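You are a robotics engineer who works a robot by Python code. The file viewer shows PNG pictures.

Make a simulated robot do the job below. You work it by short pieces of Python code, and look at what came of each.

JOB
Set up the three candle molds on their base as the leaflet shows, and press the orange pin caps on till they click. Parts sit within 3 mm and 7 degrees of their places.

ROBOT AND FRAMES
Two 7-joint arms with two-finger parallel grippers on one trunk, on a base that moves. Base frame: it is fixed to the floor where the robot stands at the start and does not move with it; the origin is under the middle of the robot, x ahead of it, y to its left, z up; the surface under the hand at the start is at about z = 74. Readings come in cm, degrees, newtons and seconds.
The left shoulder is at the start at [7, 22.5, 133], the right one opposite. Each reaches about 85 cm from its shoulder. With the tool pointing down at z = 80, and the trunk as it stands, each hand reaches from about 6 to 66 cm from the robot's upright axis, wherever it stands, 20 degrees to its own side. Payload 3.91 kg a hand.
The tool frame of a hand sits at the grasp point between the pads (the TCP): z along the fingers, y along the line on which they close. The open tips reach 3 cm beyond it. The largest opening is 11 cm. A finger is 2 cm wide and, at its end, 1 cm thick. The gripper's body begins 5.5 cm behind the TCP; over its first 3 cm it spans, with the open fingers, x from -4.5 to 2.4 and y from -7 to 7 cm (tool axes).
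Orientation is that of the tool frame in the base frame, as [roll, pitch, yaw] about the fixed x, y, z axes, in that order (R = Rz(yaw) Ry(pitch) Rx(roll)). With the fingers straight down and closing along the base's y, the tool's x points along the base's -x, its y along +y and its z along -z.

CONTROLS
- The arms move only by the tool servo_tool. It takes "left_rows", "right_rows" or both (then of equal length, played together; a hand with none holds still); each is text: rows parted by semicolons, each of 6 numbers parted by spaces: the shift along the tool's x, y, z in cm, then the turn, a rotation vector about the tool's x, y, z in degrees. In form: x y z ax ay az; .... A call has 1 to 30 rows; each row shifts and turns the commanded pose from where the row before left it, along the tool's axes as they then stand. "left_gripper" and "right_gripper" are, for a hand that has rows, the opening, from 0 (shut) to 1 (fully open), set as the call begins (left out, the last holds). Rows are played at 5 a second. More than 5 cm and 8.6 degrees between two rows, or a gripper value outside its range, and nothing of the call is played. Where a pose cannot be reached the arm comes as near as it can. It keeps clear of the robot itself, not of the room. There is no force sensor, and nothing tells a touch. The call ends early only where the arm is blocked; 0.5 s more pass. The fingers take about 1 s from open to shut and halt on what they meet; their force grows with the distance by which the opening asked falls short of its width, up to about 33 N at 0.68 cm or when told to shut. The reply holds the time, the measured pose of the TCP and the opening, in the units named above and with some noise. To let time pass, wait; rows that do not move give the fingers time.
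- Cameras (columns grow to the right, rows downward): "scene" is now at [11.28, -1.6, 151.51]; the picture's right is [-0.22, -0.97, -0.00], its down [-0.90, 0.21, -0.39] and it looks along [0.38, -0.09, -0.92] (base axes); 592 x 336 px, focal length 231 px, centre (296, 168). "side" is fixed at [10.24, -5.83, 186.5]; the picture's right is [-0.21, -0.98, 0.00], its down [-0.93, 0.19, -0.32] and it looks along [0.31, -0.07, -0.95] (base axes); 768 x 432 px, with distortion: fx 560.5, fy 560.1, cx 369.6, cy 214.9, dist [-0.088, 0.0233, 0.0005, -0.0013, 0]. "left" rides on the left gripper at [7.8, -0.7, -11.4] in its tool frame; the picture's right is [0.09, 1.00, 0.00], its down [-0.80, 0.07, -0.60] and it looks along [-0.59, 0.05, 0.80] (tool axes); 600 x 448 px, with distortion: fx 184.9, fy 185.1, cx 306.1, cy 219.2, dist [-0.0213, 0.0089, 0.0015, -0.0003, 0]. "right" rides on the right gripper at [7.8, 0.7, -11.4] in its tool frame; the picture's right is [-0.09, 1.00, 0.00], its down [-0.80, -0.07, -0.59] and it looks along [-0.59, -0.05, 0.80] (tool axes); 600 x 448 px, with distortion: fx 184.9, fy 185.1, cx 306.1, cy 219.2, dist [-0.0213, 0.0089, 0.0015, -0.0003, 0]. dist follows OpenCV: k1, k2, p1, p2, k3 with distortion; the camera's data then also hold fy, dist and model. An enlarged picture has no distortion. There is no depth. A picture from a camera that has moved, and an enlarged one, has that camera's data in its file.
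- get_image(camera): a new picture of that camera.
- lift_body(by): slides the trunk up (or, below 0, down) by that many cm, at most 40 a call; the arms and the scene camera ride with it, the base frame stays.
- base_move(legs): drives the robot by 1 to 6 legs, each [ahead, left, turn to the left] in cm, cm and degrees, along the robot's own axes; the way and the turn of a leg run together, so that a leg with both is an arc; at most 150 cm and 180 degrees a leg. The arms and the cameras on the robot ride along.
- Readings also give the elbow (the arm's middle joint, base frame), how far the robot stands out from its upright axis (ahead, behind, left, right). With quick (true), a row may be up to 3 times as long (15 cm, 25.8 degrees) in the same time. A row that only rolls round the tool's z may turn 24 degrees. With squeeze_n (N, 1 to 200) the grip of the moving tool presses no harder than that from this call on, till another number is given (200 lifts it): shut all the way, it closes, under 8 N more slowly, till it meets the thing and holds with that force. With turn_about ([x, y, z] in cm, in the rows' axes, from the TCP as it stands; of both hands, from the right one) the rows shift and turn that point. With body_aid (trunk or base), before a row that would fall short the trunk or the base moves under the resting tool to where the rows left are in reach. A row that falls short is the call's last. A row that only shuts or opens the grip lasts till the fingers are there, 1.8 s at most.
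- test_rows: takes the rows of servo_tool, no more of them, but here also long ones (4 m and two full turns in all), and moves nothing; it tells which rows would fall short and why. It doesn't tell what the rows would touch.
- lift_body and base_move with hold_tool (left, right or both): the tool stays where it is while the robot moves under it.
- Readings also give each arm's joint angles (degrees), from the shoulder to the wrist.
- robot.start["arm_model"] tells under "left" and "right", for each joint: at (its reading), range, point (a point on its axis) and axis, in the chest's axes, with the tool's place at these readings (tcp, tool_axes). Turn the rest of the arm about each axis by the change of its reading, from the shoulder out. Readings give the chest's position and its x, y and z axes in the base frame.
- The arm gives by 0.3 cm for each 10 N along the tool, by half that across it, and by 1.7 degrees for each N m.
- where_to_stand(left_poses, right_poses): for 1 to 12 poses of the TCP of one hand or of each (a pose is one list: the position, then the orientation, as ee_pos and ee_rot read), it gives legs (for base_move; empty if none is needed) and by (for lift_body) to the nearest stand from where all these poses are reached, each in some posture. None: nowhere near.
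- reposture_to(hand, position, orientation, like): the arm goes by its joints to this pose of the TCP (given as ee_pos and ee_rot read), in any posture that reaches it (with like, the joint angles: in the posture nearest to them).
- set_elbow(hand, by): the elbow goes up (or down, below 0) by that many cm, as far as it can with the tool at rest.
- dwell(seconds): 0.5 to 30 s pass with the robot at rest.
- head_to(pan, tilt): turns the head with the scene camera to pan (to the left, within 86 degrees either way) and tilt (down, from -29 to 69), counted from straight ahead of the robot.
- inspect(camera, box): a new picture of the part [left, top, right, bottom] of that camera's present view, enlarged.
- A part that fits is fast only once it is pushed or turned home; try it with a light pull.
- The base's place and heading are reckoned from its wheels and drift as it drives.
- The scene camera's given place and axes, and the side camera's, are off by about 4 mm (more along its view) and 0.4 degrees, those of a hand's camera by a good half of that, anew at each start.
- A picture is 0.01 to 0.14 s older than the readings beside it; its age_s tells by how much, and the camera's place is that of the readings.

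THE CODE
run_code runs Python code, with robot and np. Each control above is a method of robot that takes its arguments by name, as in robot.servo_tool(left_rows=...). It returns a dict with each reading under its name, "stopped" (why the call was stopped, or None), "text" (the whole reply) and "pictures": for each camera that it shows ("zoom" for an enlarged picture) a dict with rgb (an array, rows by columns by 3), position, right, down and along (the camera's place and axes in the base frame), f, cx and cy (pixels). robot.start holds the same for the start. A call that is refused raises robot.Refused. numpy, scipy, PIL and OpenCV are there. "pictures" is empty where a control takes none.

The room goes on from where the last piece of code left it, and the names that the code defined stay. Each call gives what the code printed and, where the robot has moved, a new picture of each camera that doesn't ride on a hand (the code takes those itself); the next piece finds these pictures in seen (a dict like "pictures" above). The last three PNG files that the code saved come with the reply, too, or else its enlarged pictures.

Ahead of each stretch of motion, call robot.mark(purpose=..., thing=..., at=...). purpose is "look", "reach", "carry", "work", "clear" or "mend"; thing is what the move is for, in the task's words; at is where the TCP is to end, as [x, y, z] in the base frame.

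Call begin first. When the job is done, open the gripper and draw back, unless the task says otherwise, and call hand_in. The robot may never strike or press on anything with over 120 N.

Request:
begin()

```text
The code runs in /workdir/runs/start0.
time_s: 0.0
left_ee_pos: [51.12, -0.08, 109.22]
left_ee_rot: [179.9, -0.2, -180.0]
left_grip_width: 11.0
left_joint angles: [100.7, 8.3, -100.3, 77.3, -83.7, 12.1, 158.7]
left_elbow: [36.5, 24.88, 137.72]
right_ee_pos: [33.8, -39.72, 103.78]
right_ee_rot: [179.9, -0.1, -179.9]
right_grip_width: 11.0
right_joint angles: [0.3, 101.7, -12.8, 123.9, -73.1, 2.8, 123.0]
right_elbow: [8.91, -51.97, 138.71]
trunk travel left (down, up): [-82.5, 11.5]
robot x, y, heading: [-0.07, 0.15, -0.0]
stands out: [56.0, 26.5, 31.6, 59.6]
chest position: [0.46, -0.23, 132.94]
chest axes: [[1.0, 0.0, -0.0037], [0.0, 1.0, 0.0019], [0.0037, -0.0019, 1.0]]
head pan, tilt: [-12.9, 67.0]
at 0 s; pictures: scene, side
```

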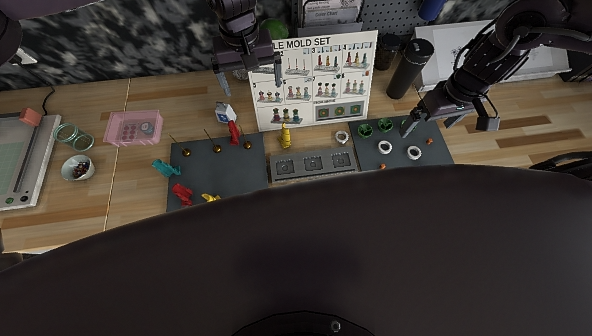

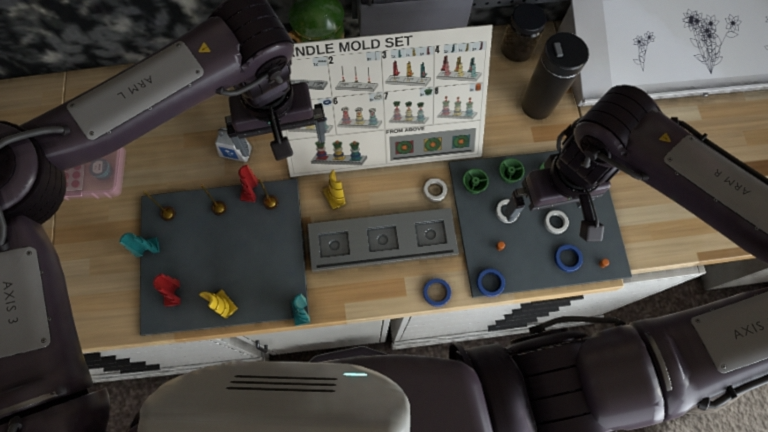

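```python
from PIL import Image
import cv2
print(robot.start.keys())
print(robot.start['text'] if 'text' in robot.start else '')
def save(p,name,scale=1):
    im=Image.fromarray(p['rgb'])
    if scale!=1: im=im.resize((int(im.width*scale),int(im.height*scale)),Image.LANCZOS)
    im.save(name)
r=robot.inspect(camera='side',box=[280,20,500,180])
print(r['text'])
save(r['pictures']['zoom'],'a.png')
r=robot.inspect(camera='scene',box=[240,25,390,135])
save(r['pictures']['zoom'],'b.png')
print({k:v for k,v in r['pictures']['zoom'].items() if k!='rgb'})
```

```text
dict_keys(['stopped', 'text', 'time_s', 'left_ee_pos', 'left_ee_rot', 'left_grip_width', 'left_joint angles', 'left_elbow', 'right_ee_pos', 'right_ee_rot', 'right_grip_width', 'right_joint angles', 'right_elbow', 'trunk travel left (down, up)', 'robot x, y, heading', 'stands out', 'chest position', 'chest axes', 'head pan, tilt', 'pictures', 'arm_model'])
time_s: 0.0
left_ee_pos: [51.12, -0.08, 109.22]
left_ee_rot: [179.9, -0.2, -180.0]
left_grip_width: 11.0
left_joint angles: [100.7, 8.3, -100.3, 77.3, -83.7, 12.1, 158.7]
left_elbow: [36.5, 24.88, 137.72]
right_ee_pos: [33.8, -39.72, 103.78]
right_ee_rot: [179.9, -0.1, -179.9]
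right_grip_width: 11.0
right_joint angles: [0.3, 101.7, -12.8, 123.9, -73.1, 2.8, 123.0]
right_elbow: [8.91, -51.97, 138.71]
trunk travel left (down, up): [-82.5, 11.5]
robot x, y, heading: [-0.07, 0.15, -0.0]
stands out: [56.0, 26.5, 31.6, 59.6]
chest position: [0.46, -0.23, 132.94]
chest axes: [[1.0, 0.0, -0.0037], [0.0, 1.0, 0.0019], [0.0037, -0.0019, 1.0]]
head pan, tilt: [-12.9, 67.0]
2.67 times; it has an f, cx and cy of its own
{'position': array([ 11.28,  -1.6 , 151.51]), 'right': array([-0.2233, -0.9747, -0.0011]), 'down': array([-0.8988,  0.2063, -0.3869]), 'along': array([ 0.3773, -0.0855, -0.9221]), 'f': 706.1, 'cx': 238.0, 'cy': 436.8, 'age_s': 0.03}
at 0 s; pictures: a.png, b.png
```

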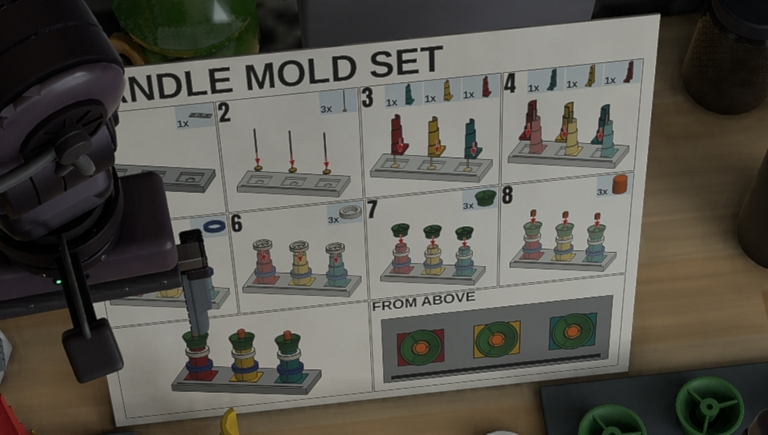

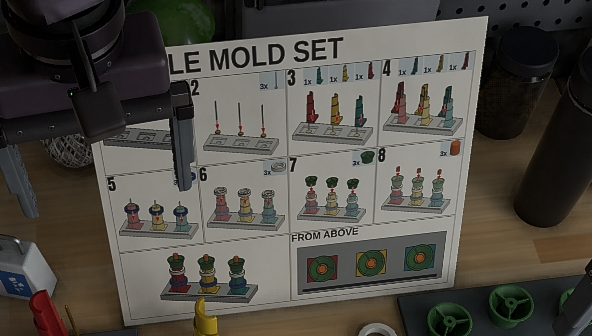

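```python
def zoom(cam,box,name=None,scale=1):
    r=robot.inspect(camera=cam,box=list(box))
    p=r['pictures']['zoom']
    if name: save(p,name,scale)
    return p
zoom('side',[375,30,495,100],'a.png',1.5)
zoom('side',[375,85,495,165],'b.png',1.5)
zoom('side',[295,90,395,175],'c.png',1.5)
```

```text
at 0 s; pictures: a.png, b.png, c.png
```

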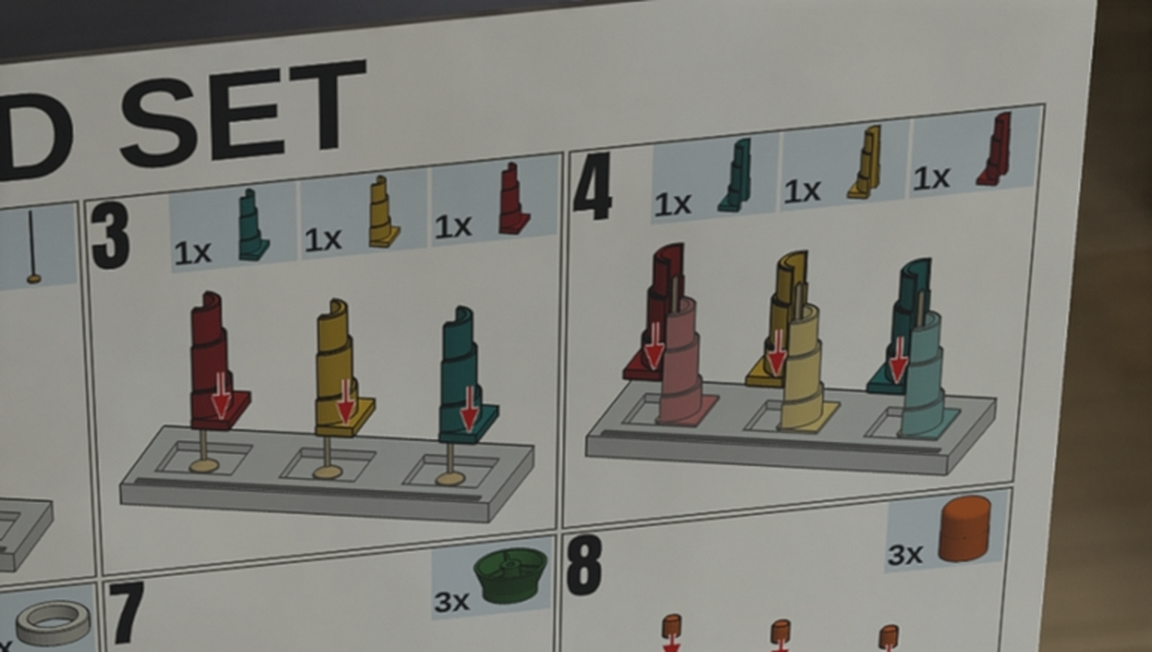

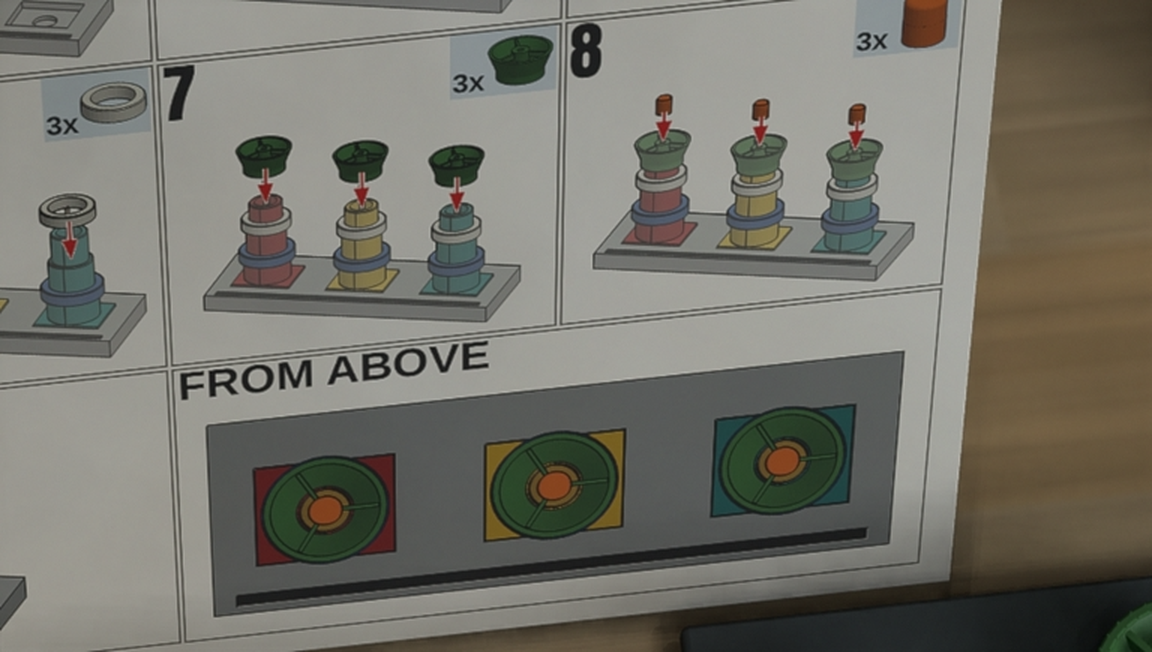

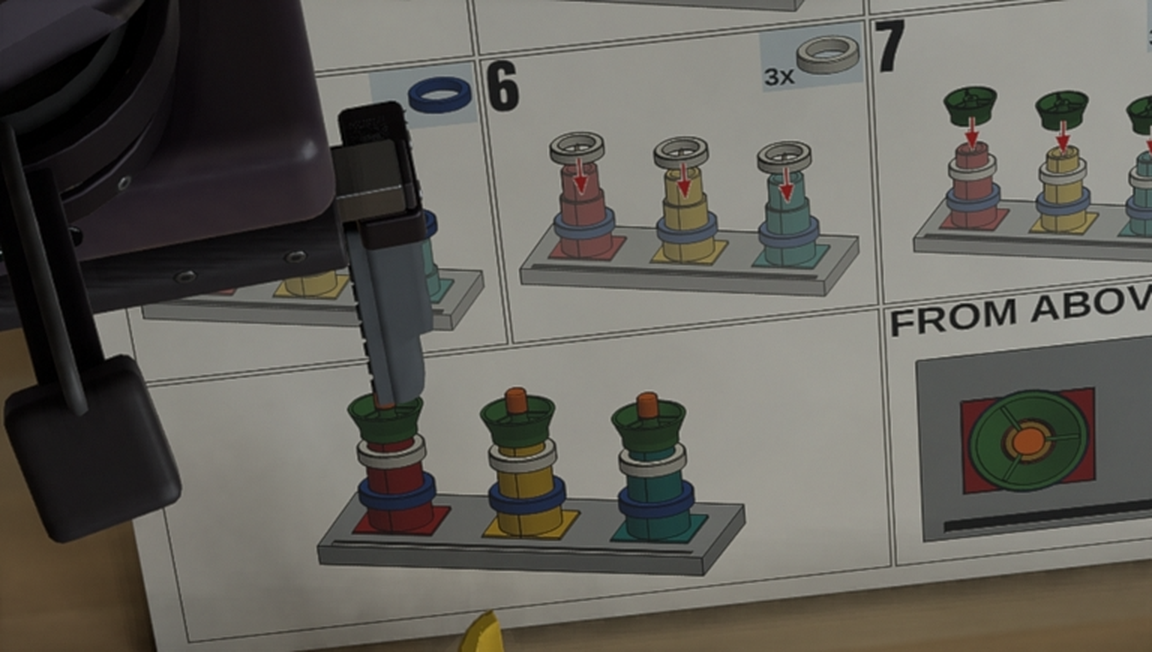

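```python
def img(cam,name=None,scale=1):
    r=robot.get_image(camera=cam)
    p=r['pictures'][cam]
    if name: save(p,name,scale)
    return p
L0=img('left','a.png',2); R0=img('right','b.png',2)
S0=img('side','c.png',2); C0=img('scene')
print({k:v for k,v in L0.items() if k!='rgb'})
print({k:v for k,v in S0.items() if k!='rgb'})
print(robot.start['arm_model'])
```

```text
{'position': array([ 43.42,  -0.83, 120.64]), 'right': array([-0.0878,  0.9961,  0.001 ]), 'down': array([0.8016, 0.07  , 0.5939]), 'along': array([ 0.5915,  0.0529, -0.8046]), 'f': 184.9, 'cx': 306.1, 'cy': 219.2, 'fy': 185.1, 'dist': array([-0.0213,  0.0089,  0.0015, -0.0003,  0.    ]), 'model': 'radial', 'age_s': 0.026}
{'position': array([ 10.24,  -5.83, 186.5 ]), 'right': array([-0.2052, -0.9787,  0.    ]), 'down': array([-0.9274,  0.1945, -0.3195]), 'along': array([ 0.3127, -0.0656, -0.9476]), 'f': 560.5, 'cx': 369.6, 'cy': 214.9, 'fy': 560.1, 'dist': array([-0.088 ,  0.0233,  0.0005, -0.0013,  0.    ]), 'model': 'radial', 'age_s': 0.041}
{'left': {'at': [100.69, 8.34, -100.3, 77.28, -83.71, 12.11, 158.67], 'range': [[-66.0, 170.0], [-23.0, 147.0], [-147.0, 147.0], [2.0, 144.0], [-84.0, 84.0], [-115.0, 115.0], [-172.0, 172.0]], 'point': [[6.5, 15.76, 0.01], [6.5, 22.76, 0.0], [15.25, 24.07, 1.68], [36.0, 25.17, 5.31], [48.75, -0.28, 2.84], [50.26, 0.28, -4.49], [50.3, 0.26, -9.99]], 'axis': [[0.0, -1.0, 0.0019], [-0.1892, 0.0019, 0.9819], [-0.9716, -0.1453, -0.1869], [0.1607, 0.1751, -0.9714], [-0.9094, -0.3562, -0.2147], [-0.3637, 0.9315, -0.005], [-0.0065, 0.0029, 1.0]], 'slides': [False, False, False, False, False, False, False], 'tcp': [50.39, 0.22, -23.49], 'tool_axes': [[-1.0, 0.0, -0.0065], [0.0, 1.0, -0.0029], [0.0065, -0.0029, -1.0]]}, 'right': {'at': [0.31, 101.68, -12.8, 123.88, -73.11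, 2.76, 123.01], 'range': [[-66.0, 170.0], [-23.0, 147.0], [-147.0, 147.0], [2.0, 144.0], [-84.0, 84.0], [-115.0, 115.0], [-172.0, 172.0]], 'point': [[6.5, -15.24, 0.07], [6.5, -22.24, 0.09], [6.49, -31.05, 1.93], [8.4, -51.7, 5.8], [32.63, -38.89, -2.26], [32.88, -39.21, -9.75], [32.91, -39.23, -15.25]], 'axis': [[0.0, -1.0, 0.0019], [-1.0, 0.0, -0.0091], [-0.0019, -0.9789, 0.2043], [0.2128, 0.1993, 0.9566], [0.5432, -0.8379, 0.0537], [0.839, 0.5442, 0.0037], [0.0061, -0.0027, -1.0]], 'slides': [False, False, False, False, False, False, False], 'tcp': [32.99, -39.27, -28.75], 'tool_axes': [[-1.0, 0.0008, -0.0061], [0.0008, 1.0, -0.0027], [0.0061, -0.0027, -1.0]]}}
at 0 s; pictures: a.png, b.png, c.png
```

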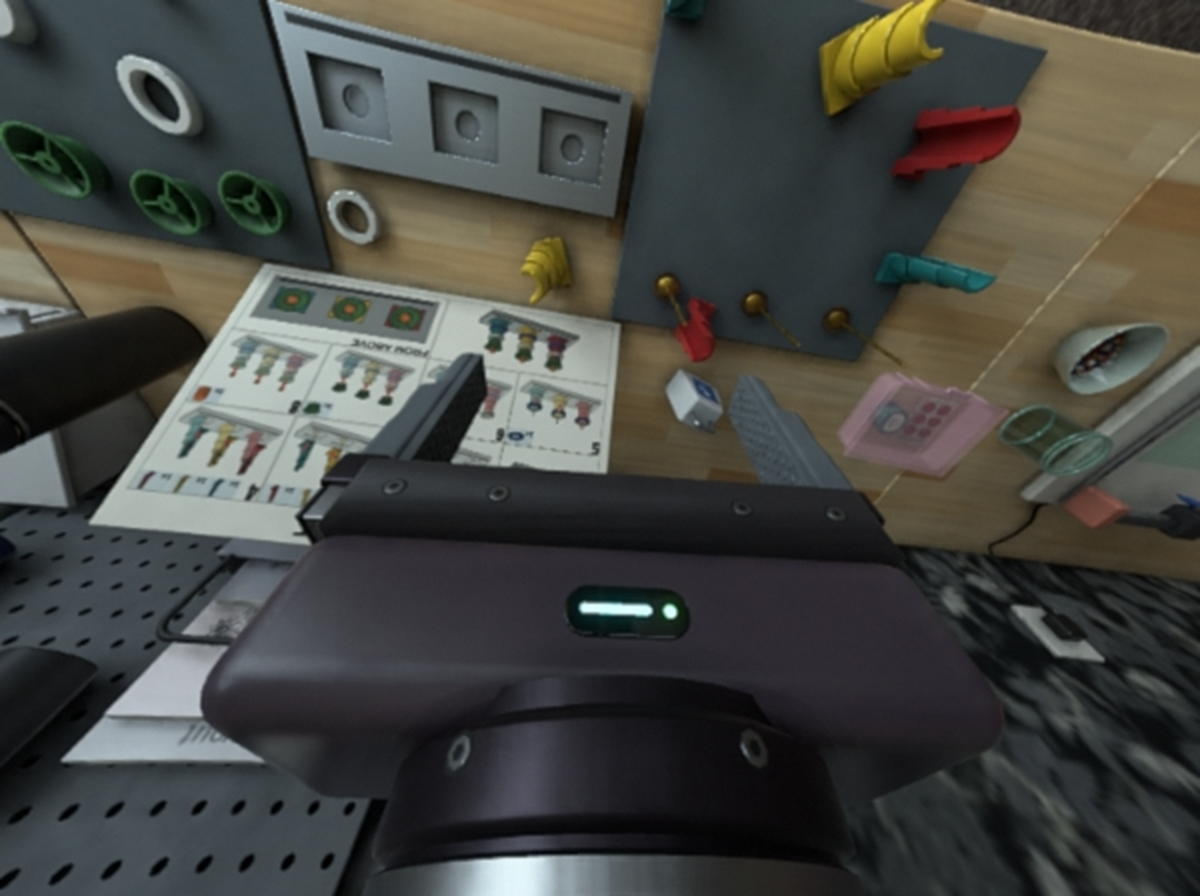

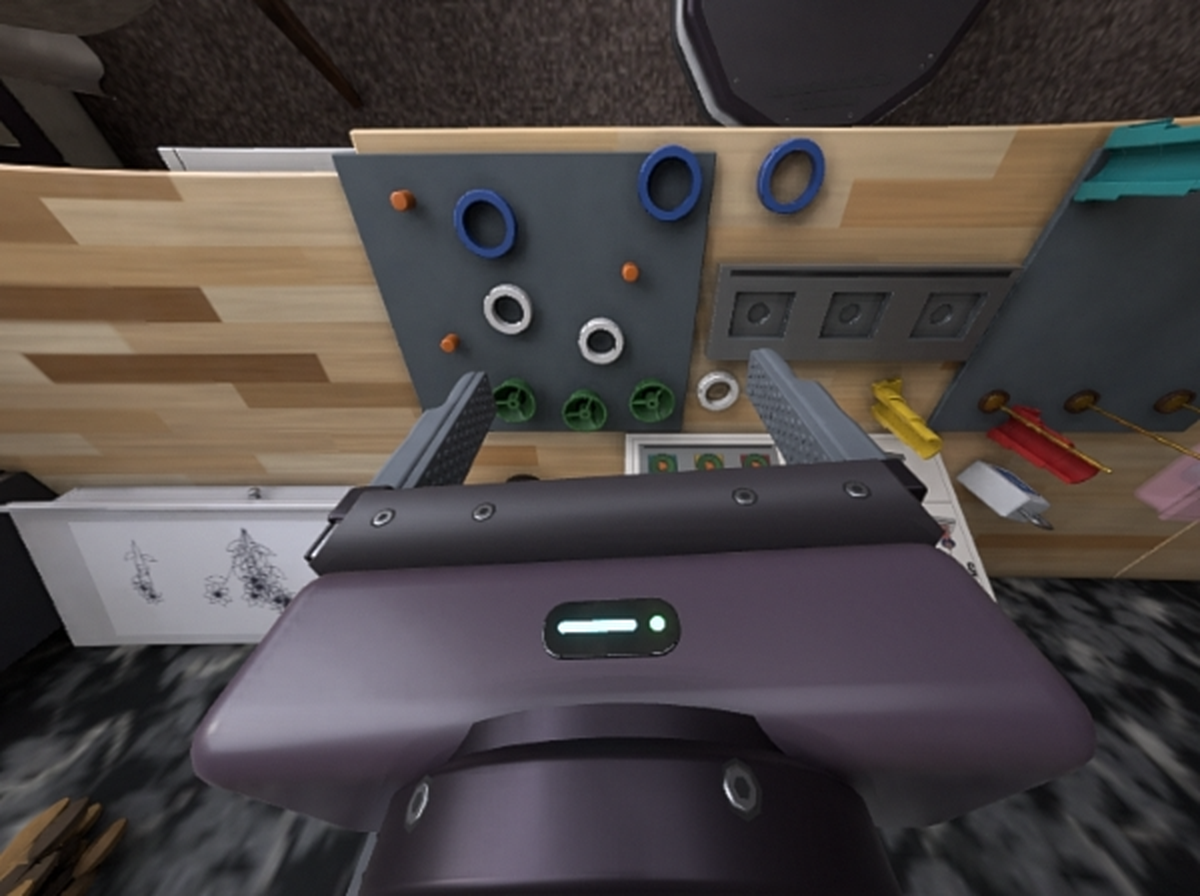

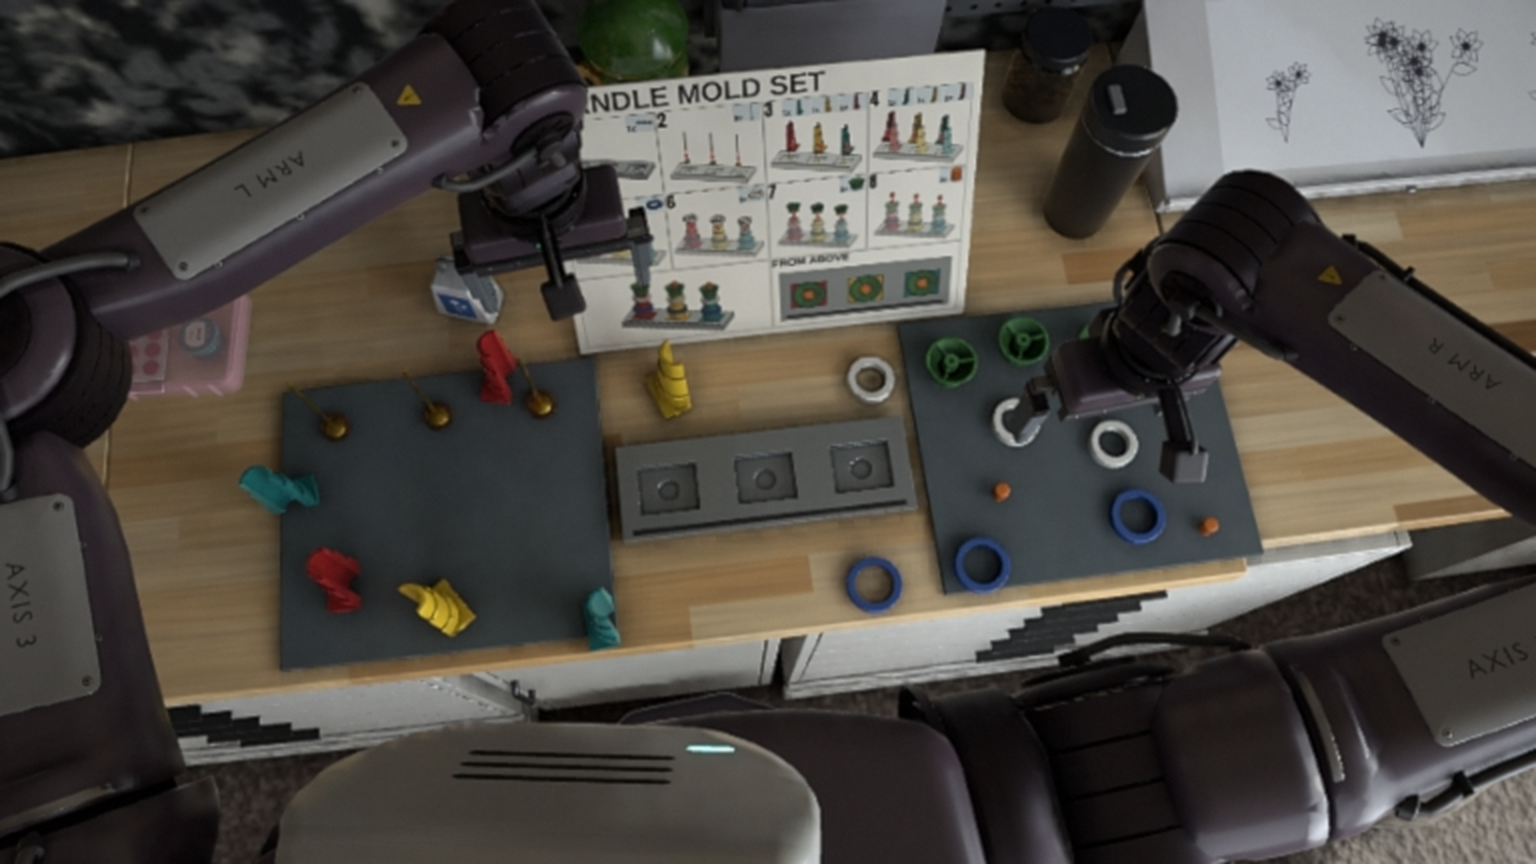

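```python
zoom('side',[110,160,240,260],'a.png',1.5)
zoom('side',[135,255,255,335],'b.png',1.5)
zoom('side',[225,155,355,225],'c.png',1.5)
```

```text
at 0 s; pictures: a.png, b.png, c.png
```

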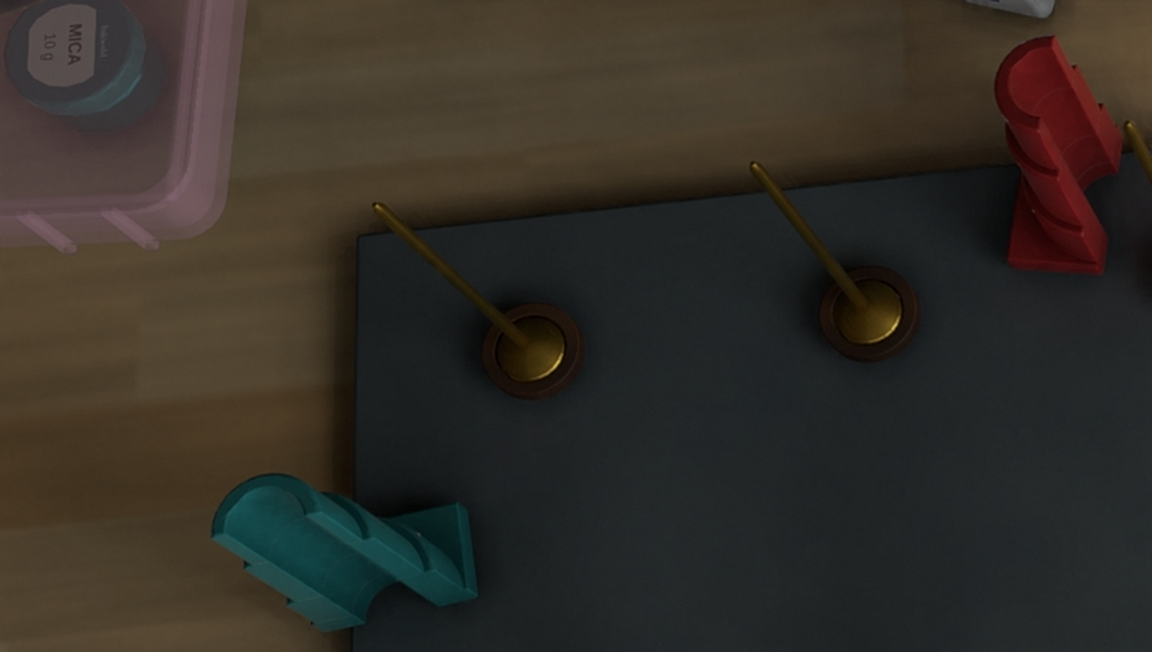

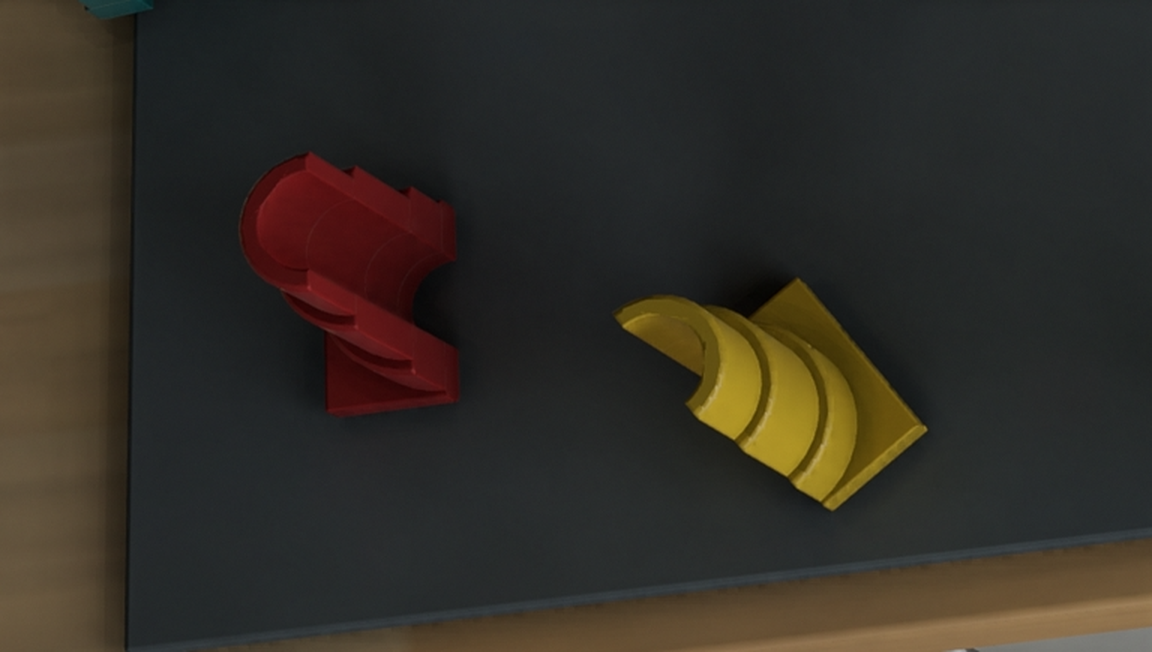

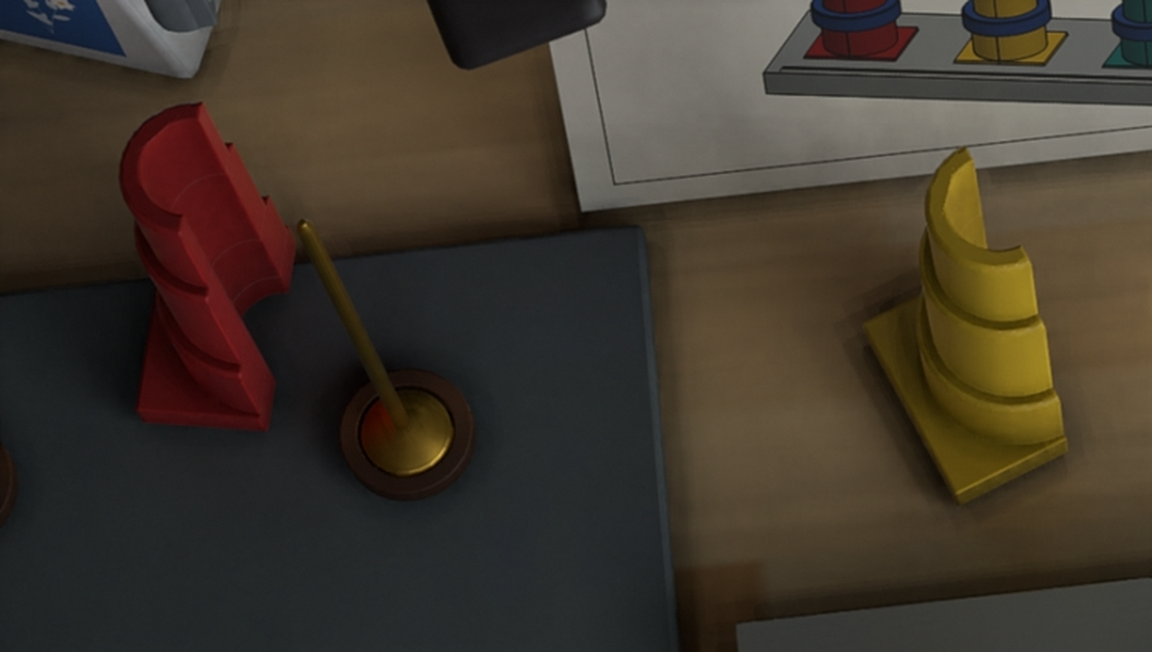

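```python
zoom('side',[295,195,465,285],'a.png',1.5)
zoom('side',[415,150,545,260],'b.png',1.5)
zoom('side',[280,20,400,110],'c.png',1.5)
```

```text
at 0 s; pictures: a.png, b.png, c.png
```

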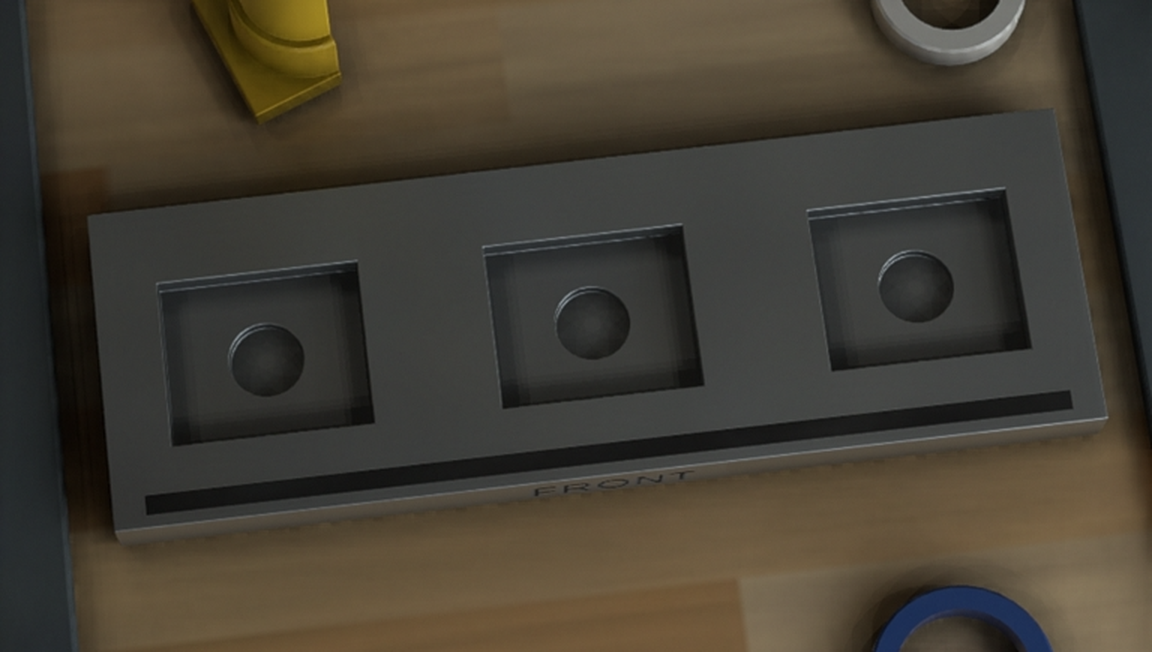

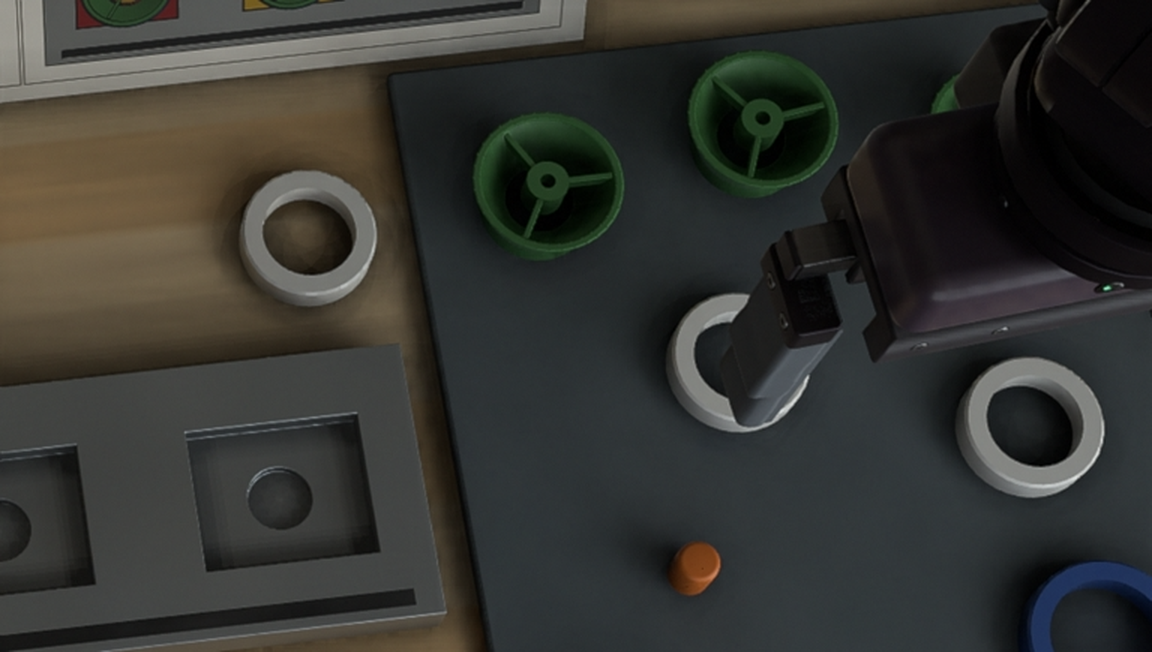

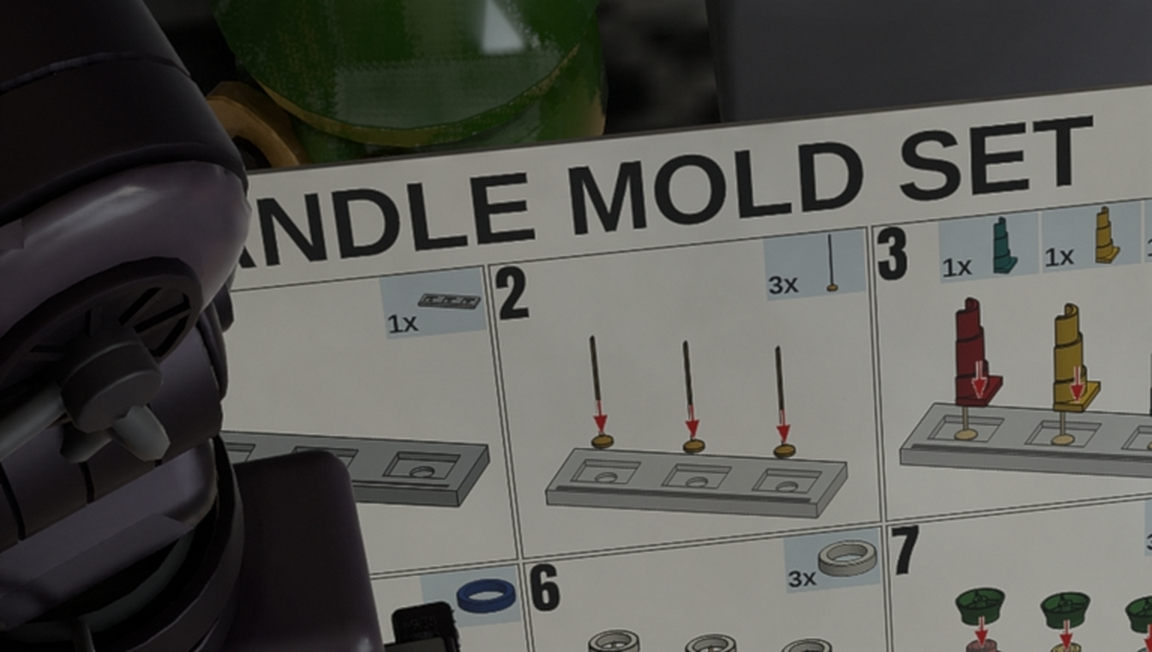

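```python
import os, pickle, time
from scipy.spatial.transform import Rotation as Rot, Slerp
from scipy.optimize import least_squares
np.set_printoptions(precision=3,suppress=True,linewidth=170)
def camR(p):
    M=np.array([p['right'],p['down'],p['along']],float).T
    U,_,Vt=np.linalg.svd(M); return U@Vt
def ray(p,u,v):
    x=(u-p['cx'])/p['f']; y=(v-p['cy'])/p.get('fy',p['f'])
    if 'dist' in p:
        K=np.array([[p['f'],0,p['cx']],[0,p['fy'],p['cy']],[0,0,1]])
        x,y=cv2.undistortPoints(np.array([[[u,v]]],float),K,np.array(p['dist'],float))[0,0]
    d=camR(p)@np.array([x,y,1.]); return np.array(p['position'],float),d/np.linalg.norm(d)
def onz(p,u,v,z):
    o,d=ray(p,u,v); return o+d*(z-o[2])/d[2]
def proj(p,X):
    X=np.atleast_2d(np.array(X,float)); c=(X-p['position'])@camR(p)
    x=c[:,0]/c[:,2]; y=c[:,1]/c[:,2]
    if 'dist' in p:
        k1,k2,p1,p2,k3=p['dist']; r2=x*x+y*y; s=1+k1*r2+k2*r2*r2+k3*r2**3
        x,y=x*s+2*p1*x*y+p2*(r2+2*x*x), y*s+p1*(r2+2*y*y)+2*p2*x*y
    return np.c_[x*p['f']+p['cx'],y*p.get('fy',p['f'])+p['cy']]
def tri(obs):
    A=np.zeros((3,3));b=np.zeros(3);rs=[ray(*o) for o in obs]
    for o,d in rs:
        M=np.eye(3)-np.outer(d,d);A+=M;b+=M@o
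    X=np.linalg.solve(A,b)
    return X,[round(float(np.linalg.norm(np.cross(X-o,d))),2) for o,d in rs]
pts={'pockL':[(L0,573,147),(R0,940,313),(S0,668,489)],
'pockM':[(L0,467,124),(R0,850,313),(S0,765,478)],
'pockR':[(L0,356,99),(R0,758,313),(S0,860,467)],
'pin1':[(L0,667,286),(R0,993,402),(S0,540,402)],
'pin2':[(L0,754,303),(R0,1080,402),(S0,436,414)],
'pin3':[(L0,836,320),(R0,1172,402),(S0,334,425)],
'pin1top':[(R0,1110,471),(S0,518,356)],
'pin2top':[(L0,800,346),(S0,405,373)],
'pin3top':[(L0,903,364),(S0,288,384)],
'w1':[(L0,353,217),(R0,717,391),(S0,870,378)],
'matfl':[(L0,1047,51),(S0,280,668)],
'matbl':[(L0,860,360),(S0,284,392)],
'matbr':[(L0,613,317),(S0,595,360),(R0,930,430)],
'cap1':[(R0,630,271),(S0,1003,489)],
'cap2':[(R0,401,199),(S0,1211,524)],
'f1':[(L0,250,202),(R0,652,401),(S0,951,359)],
}
for k,o in pts.items():
    print(k,*tri([(p,u/2,v/2) for p,u,v in o]))
print(robot.servo_tool.__doc__)
```

```text
pockL [41.878 -4.809 75.57 ] [0.21, 0.37, 0.29]
pockM [ 40.987 -14.725  75.744] [0.24, 0.37, 0.32]
pockR [ 40.148 -24.568  75.637] [0.19, 0.33, 0.34]
pin1 [53.83   6.507 75.857] [0.1, 0.35, 0.26]
pin2 [54.823 17.376 75.733] [0.17, 0.35, 0.23]
pin3 [55.835 28.18  75.722] [0.23, 0.41, 0.25]
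pin1top [53.575  6.386 88.987] [0.3, 0.3]
pin2top [54.584 17.072 89.112] [0.23, 0.23]
pin3top [56.03  28.43  88.082] [0.01, 0.01]
w1 [ 49.747 -28.102  75.067] [0.2, 0.39, 0.31]
matfl [31.98  36.427 74.545] [0.04, 0.04]
matbl [60.549 32.943 76.5  ] [0.06, 0.06]
matbr [57.667  0.362 75.813] [0.48, 0.43, 0.41]
cap1 [ 34.024 -37.841  78.875] [0.18, 0.18]
cap2 [ 26.513 -57.818  77.18 ] [0.47, 0.47]
f1 [ 49.051 -36.4    77.532] [0.1, 0.46, 0.45]
None
at 0 s; pictures: none, as the robot has not moved
```

```python
for i in range(4):
    r=robot.get_image(camera='left')
    p=r['pictures']['left']
    print(r.keys() if i==0 else '',p['position'],p['along'],p['right'],r.get('left_ee_pos'),r.get('left_ee_rot'))
print(r['text'])
r=robot.inspect(camera='left',box=[130,0,330,150]);p=r['pictures']['zoom'];print(r['text'],p['rgb'].shape,{k:v for k,v in p.items() if k!='rgb'})
save(p,'a.png',1.5)
r=robot.test_rows(left_rows='0 0 10 0 0 0');print(r)
print([m for m in dir(robot) if not m.startswith('_')])
print(os.getcwd(),os.listdir('.'))
```

```text
dict_keys(['stopped', 'text', 'taken', 'pictures']) [ 43.42  -0.83 120.64] [ 0.592  0.053 -0.805] [-0.088  0.996  0.001] None None
 [ 43.42  -0.83 120.64] [ 0.592  0.053 -0.805] [-0.088  0.996  0.001] None None
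 [ 43.42  -0.83 120.64] [ 0.592  0.053 -0.805] [-0.088  0.996  0.001] None None
 [ 43.42  -0.83 120.64] [ 0.592  0.053 -0.805] [-0.088  0.996  0.001] None None
taken
2.91 times; it has an f, cx and cy of its own (447, 600, 3) {'position': array([ 43.42,  -0.83, 120.64]), 'right': array([-0.088,  0.996,  0.001]), 'down': array([0.802, 0.07 , 0.594]), 'along': array([ 0.592,  0.053, -0.805]), 'f': 538.7, 'cx': 524.3, 'cy': 649.1, 'age_s': 0.026}
{'stopped': None, 'text': 'every row is in reach', 'every row is in reach': '', 'pictures': {}}
['Refused', 'start']
/workdir/runs/start0 ['now.json', '.link', '.new', 'a.png', '.mark', 'c.png', '.shown', 'printed.txt', 'pics', 'b.png']
at 0 s; pictures: scene, side, a.png
```

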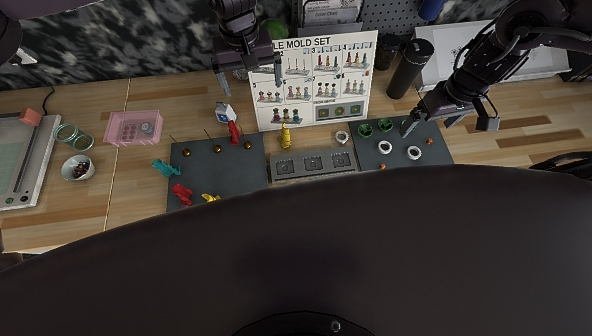

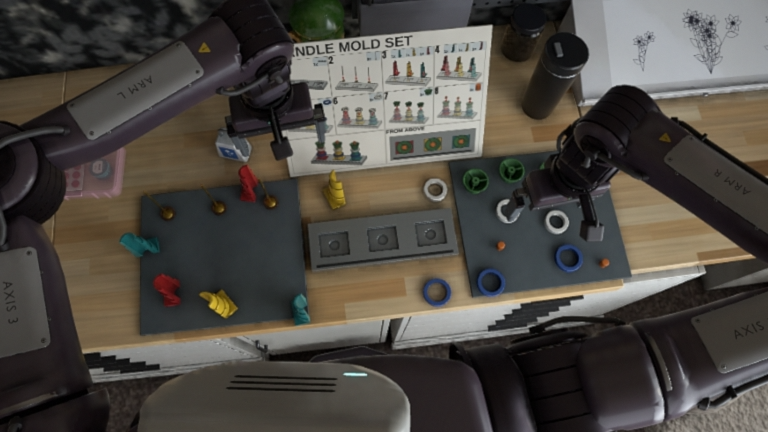

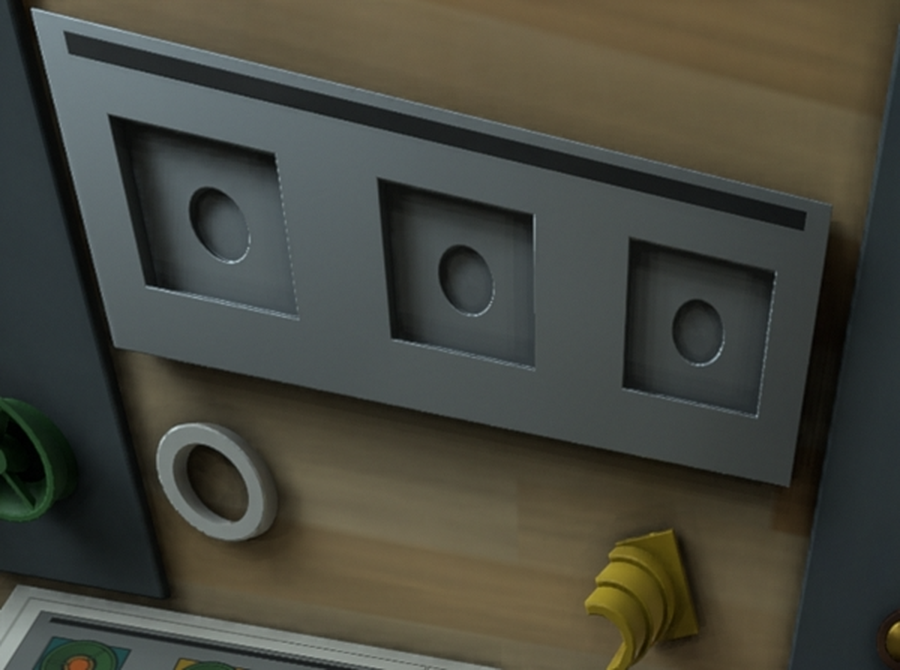

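```python
os.makedirs('v',exist_ok=True)
SIZE={'left':(600,448),'right':(600,448),'side':(768,432),'scene':(592,336)}
F0={'left':184.9,'right':184.9,'side':560.5,'scene':231.}
V={}
state={k:robot.start[k] for k in robot.start if k not in('pictures','arm_model','text')}
def mosaic(cam,region,name,zf=5.0):
    W,H=SIZE[cam]; bw,bh=W/zf,H/zf
    l,t,r_,b=region
    nx=max(1,int(np.ceil((r_-l-bw)/(bw*0.85)))+1); ny=max(1,int(np.ceil((b-t-bh)/(bh*0.85)))+1)
    xs=np.linspace(l,r_-bw,nx) if nx>1 else [np.clip((l+r_-bw)/2,0,W-bw)]
    ys=np.linspace(t,b-bh,ny) if ny>1 else [np.clip((t+b-bh)/2,0,H-bh)]
    ps=[zoom(cam,[int(round(x)),int(round(y)),int(round(x+bw)),int(round(y+bh))]) for y in ys for x in xs]
    f=F0[cam]*zf
    x0=min(-p['cx']/p['f'] for p in ps);x1=max((p['rgb'].shape[1]-p['cx'])/p['f'] for p in ps)
    y0=min(-p['cy']/p['f'] for p in ps);y1=max((p['rgb'].shape[0]-p['cy'])/p['f'] for p in ps)
    w,h=int((x1-x0)*f),int((y1-y0)*f); cx,cy=-x0*f,-y0*f
    acc=np.zeros((h,w,3),np.float32);wt=np.zeros((h,w),np.float32)
    for p in ps:
        s=f/p['f']
        # continuous coords (pixel i spans i..i+1)
        M=np.array([[s,0,cx-s*p['cx']+0.5*s-0.5],[0,s,cy-s*p['cy']+0.5*s-0.5]])
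        hh,ww=p['rgb'].shape[:2]
        m=np.minimum.outer(np.minimum(np.arange(hh),np.arange(hh)[::-1]),np.minimum(np.arange(ww),np.arange(ww)[::-1])).astype(np.float32)
        m=np.clip(m-1,0,40)
        mm=cv2.warpAffine(m,M,(w,h))
        acc+=cv2.warpAffine(p['rgb'].astype(np.float32),M,(w,h),flags=cv2.INTER_CUBIC)*mm[...,None];wt+=mm
    rgb=np.clip(acc/np.maximum(wt,1e-3)[...,None],0,255).astype(np.uint8)
    p=ps[0]
    v=dict(rgb=rgb,f=f,cx=cx-0.5,cy=cy-0.5,position=np.array(p['position']),right=p['right'],down=p['down'],along=p['along'],cam=cam,state=dict(state),name=name)
    V[name]=v; pickle.dump(v,open(f'v/{name}.pkl','wb')); return v
t0=time.time()
mosaic('left',[0,0,600,250],'L0',5)
mosaic('right',[140,50,600,260],'R0',5)
mosaic('side',[100,120,660,345],'S0',5)
mosaic('scene',[130,80,470,220],'C0',5)
print(time.time()-t0,[V[k]['rgb'].shape for k in V])
save(V['L0'],'a.png',0.5);save(V['S0'],'b.png',0.55);save(V['C0'],'c.png',0.8)
```

```text
76.65733242034912 [(1269, 3018, 3), (1065, 2328, 3), (1170, 2873, 3), (699, 1707, 3)]
at 0 s; pictures: a.png, b.png, c.png
```

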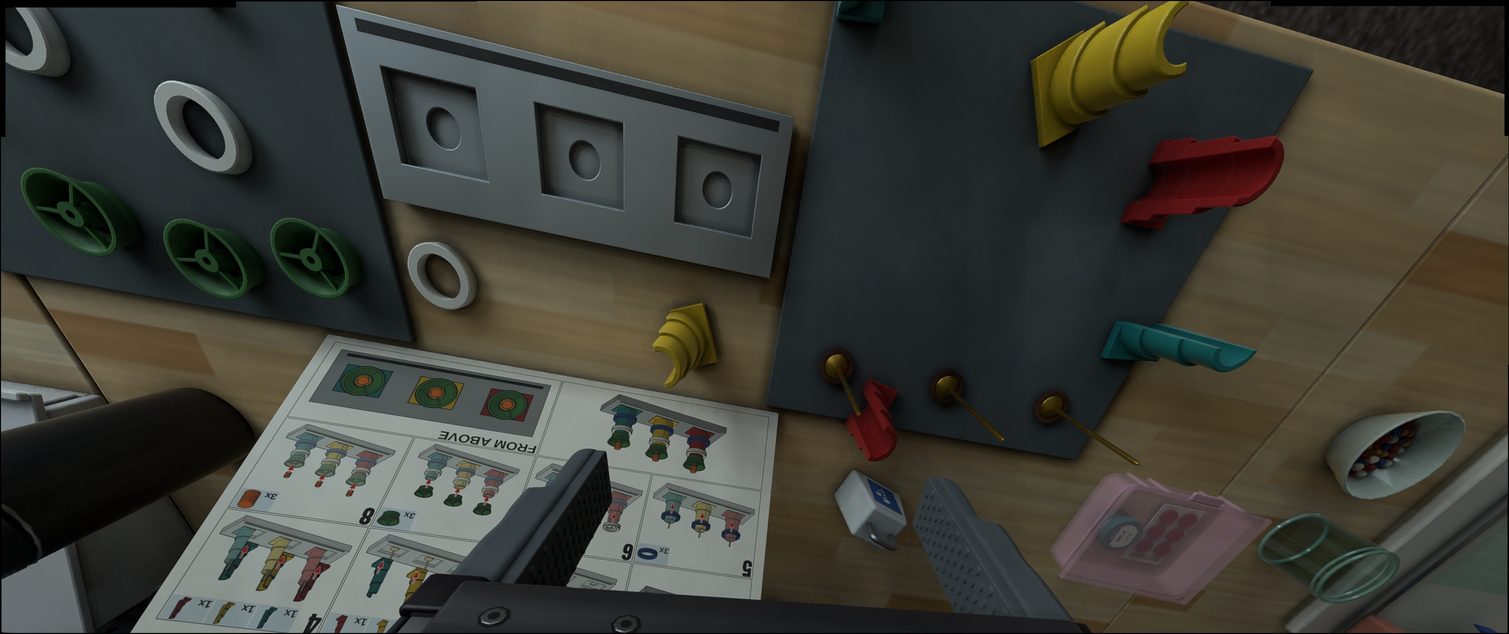

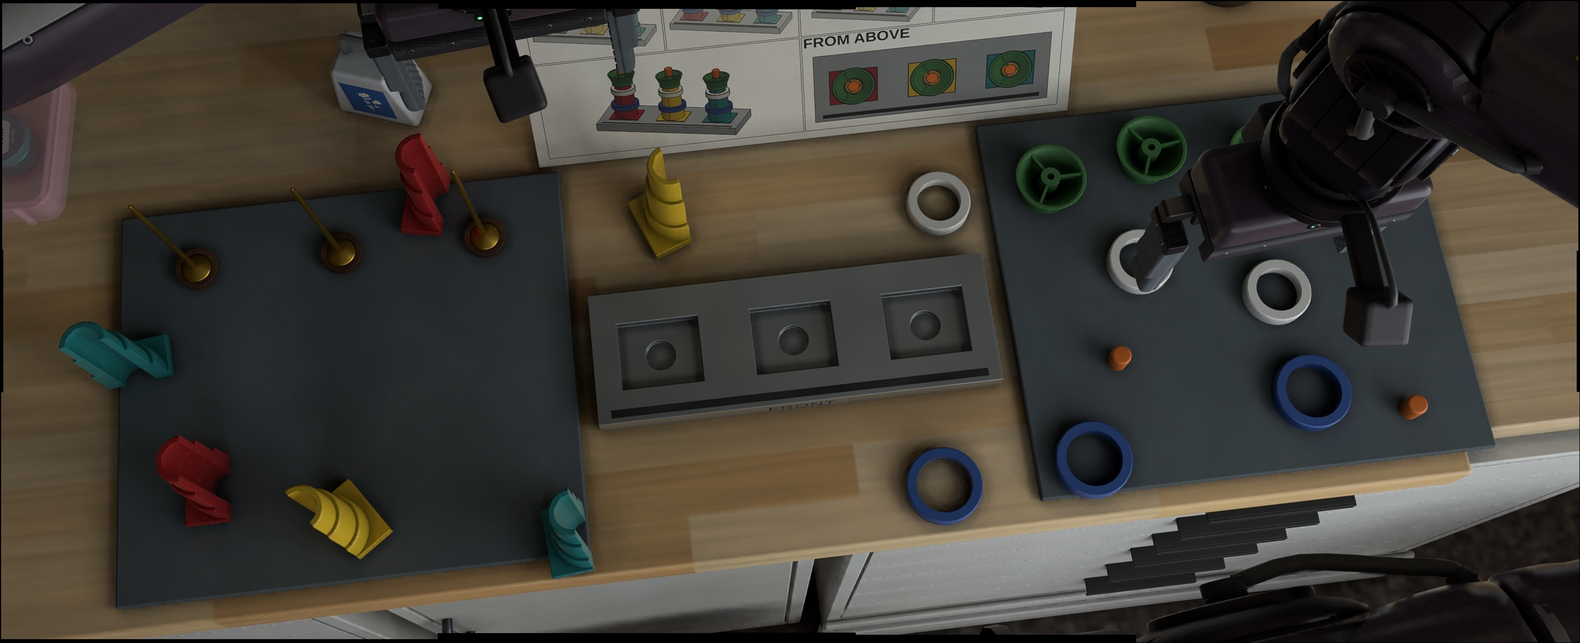

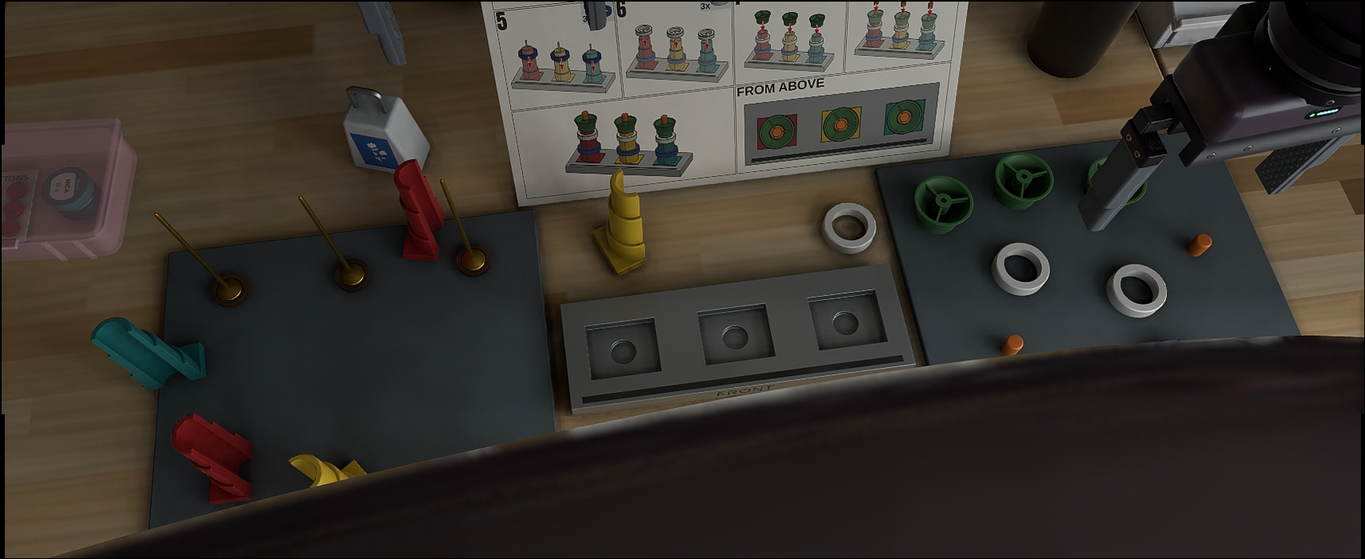

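```python
save(V['R0'],'a.png',0.65)
def crop(v,box,name,scale=1,gain=1.0,grid=0):
    l,t,r_,b=[int(x) for x in box]
    im=Image.fromarray(v['rgb'] if isinstance(v,dict) else v).crop((l,t,r_,b))
    a=np.array(im.resize((int(im.width*scale),int(im.height*scale)),Image.BICUBIC)).astype(float)
    a=(255*np.clip(a/255*gain,0,1)**0.8).astype(np.uint8)
    if name: Image.fromarray(a).save(name)
    return a
crop(V['L0'],[780,850,2250,1269],'b.png',1,1.5)
```

```text
at 0 s; pictures: a.png, b.png
```

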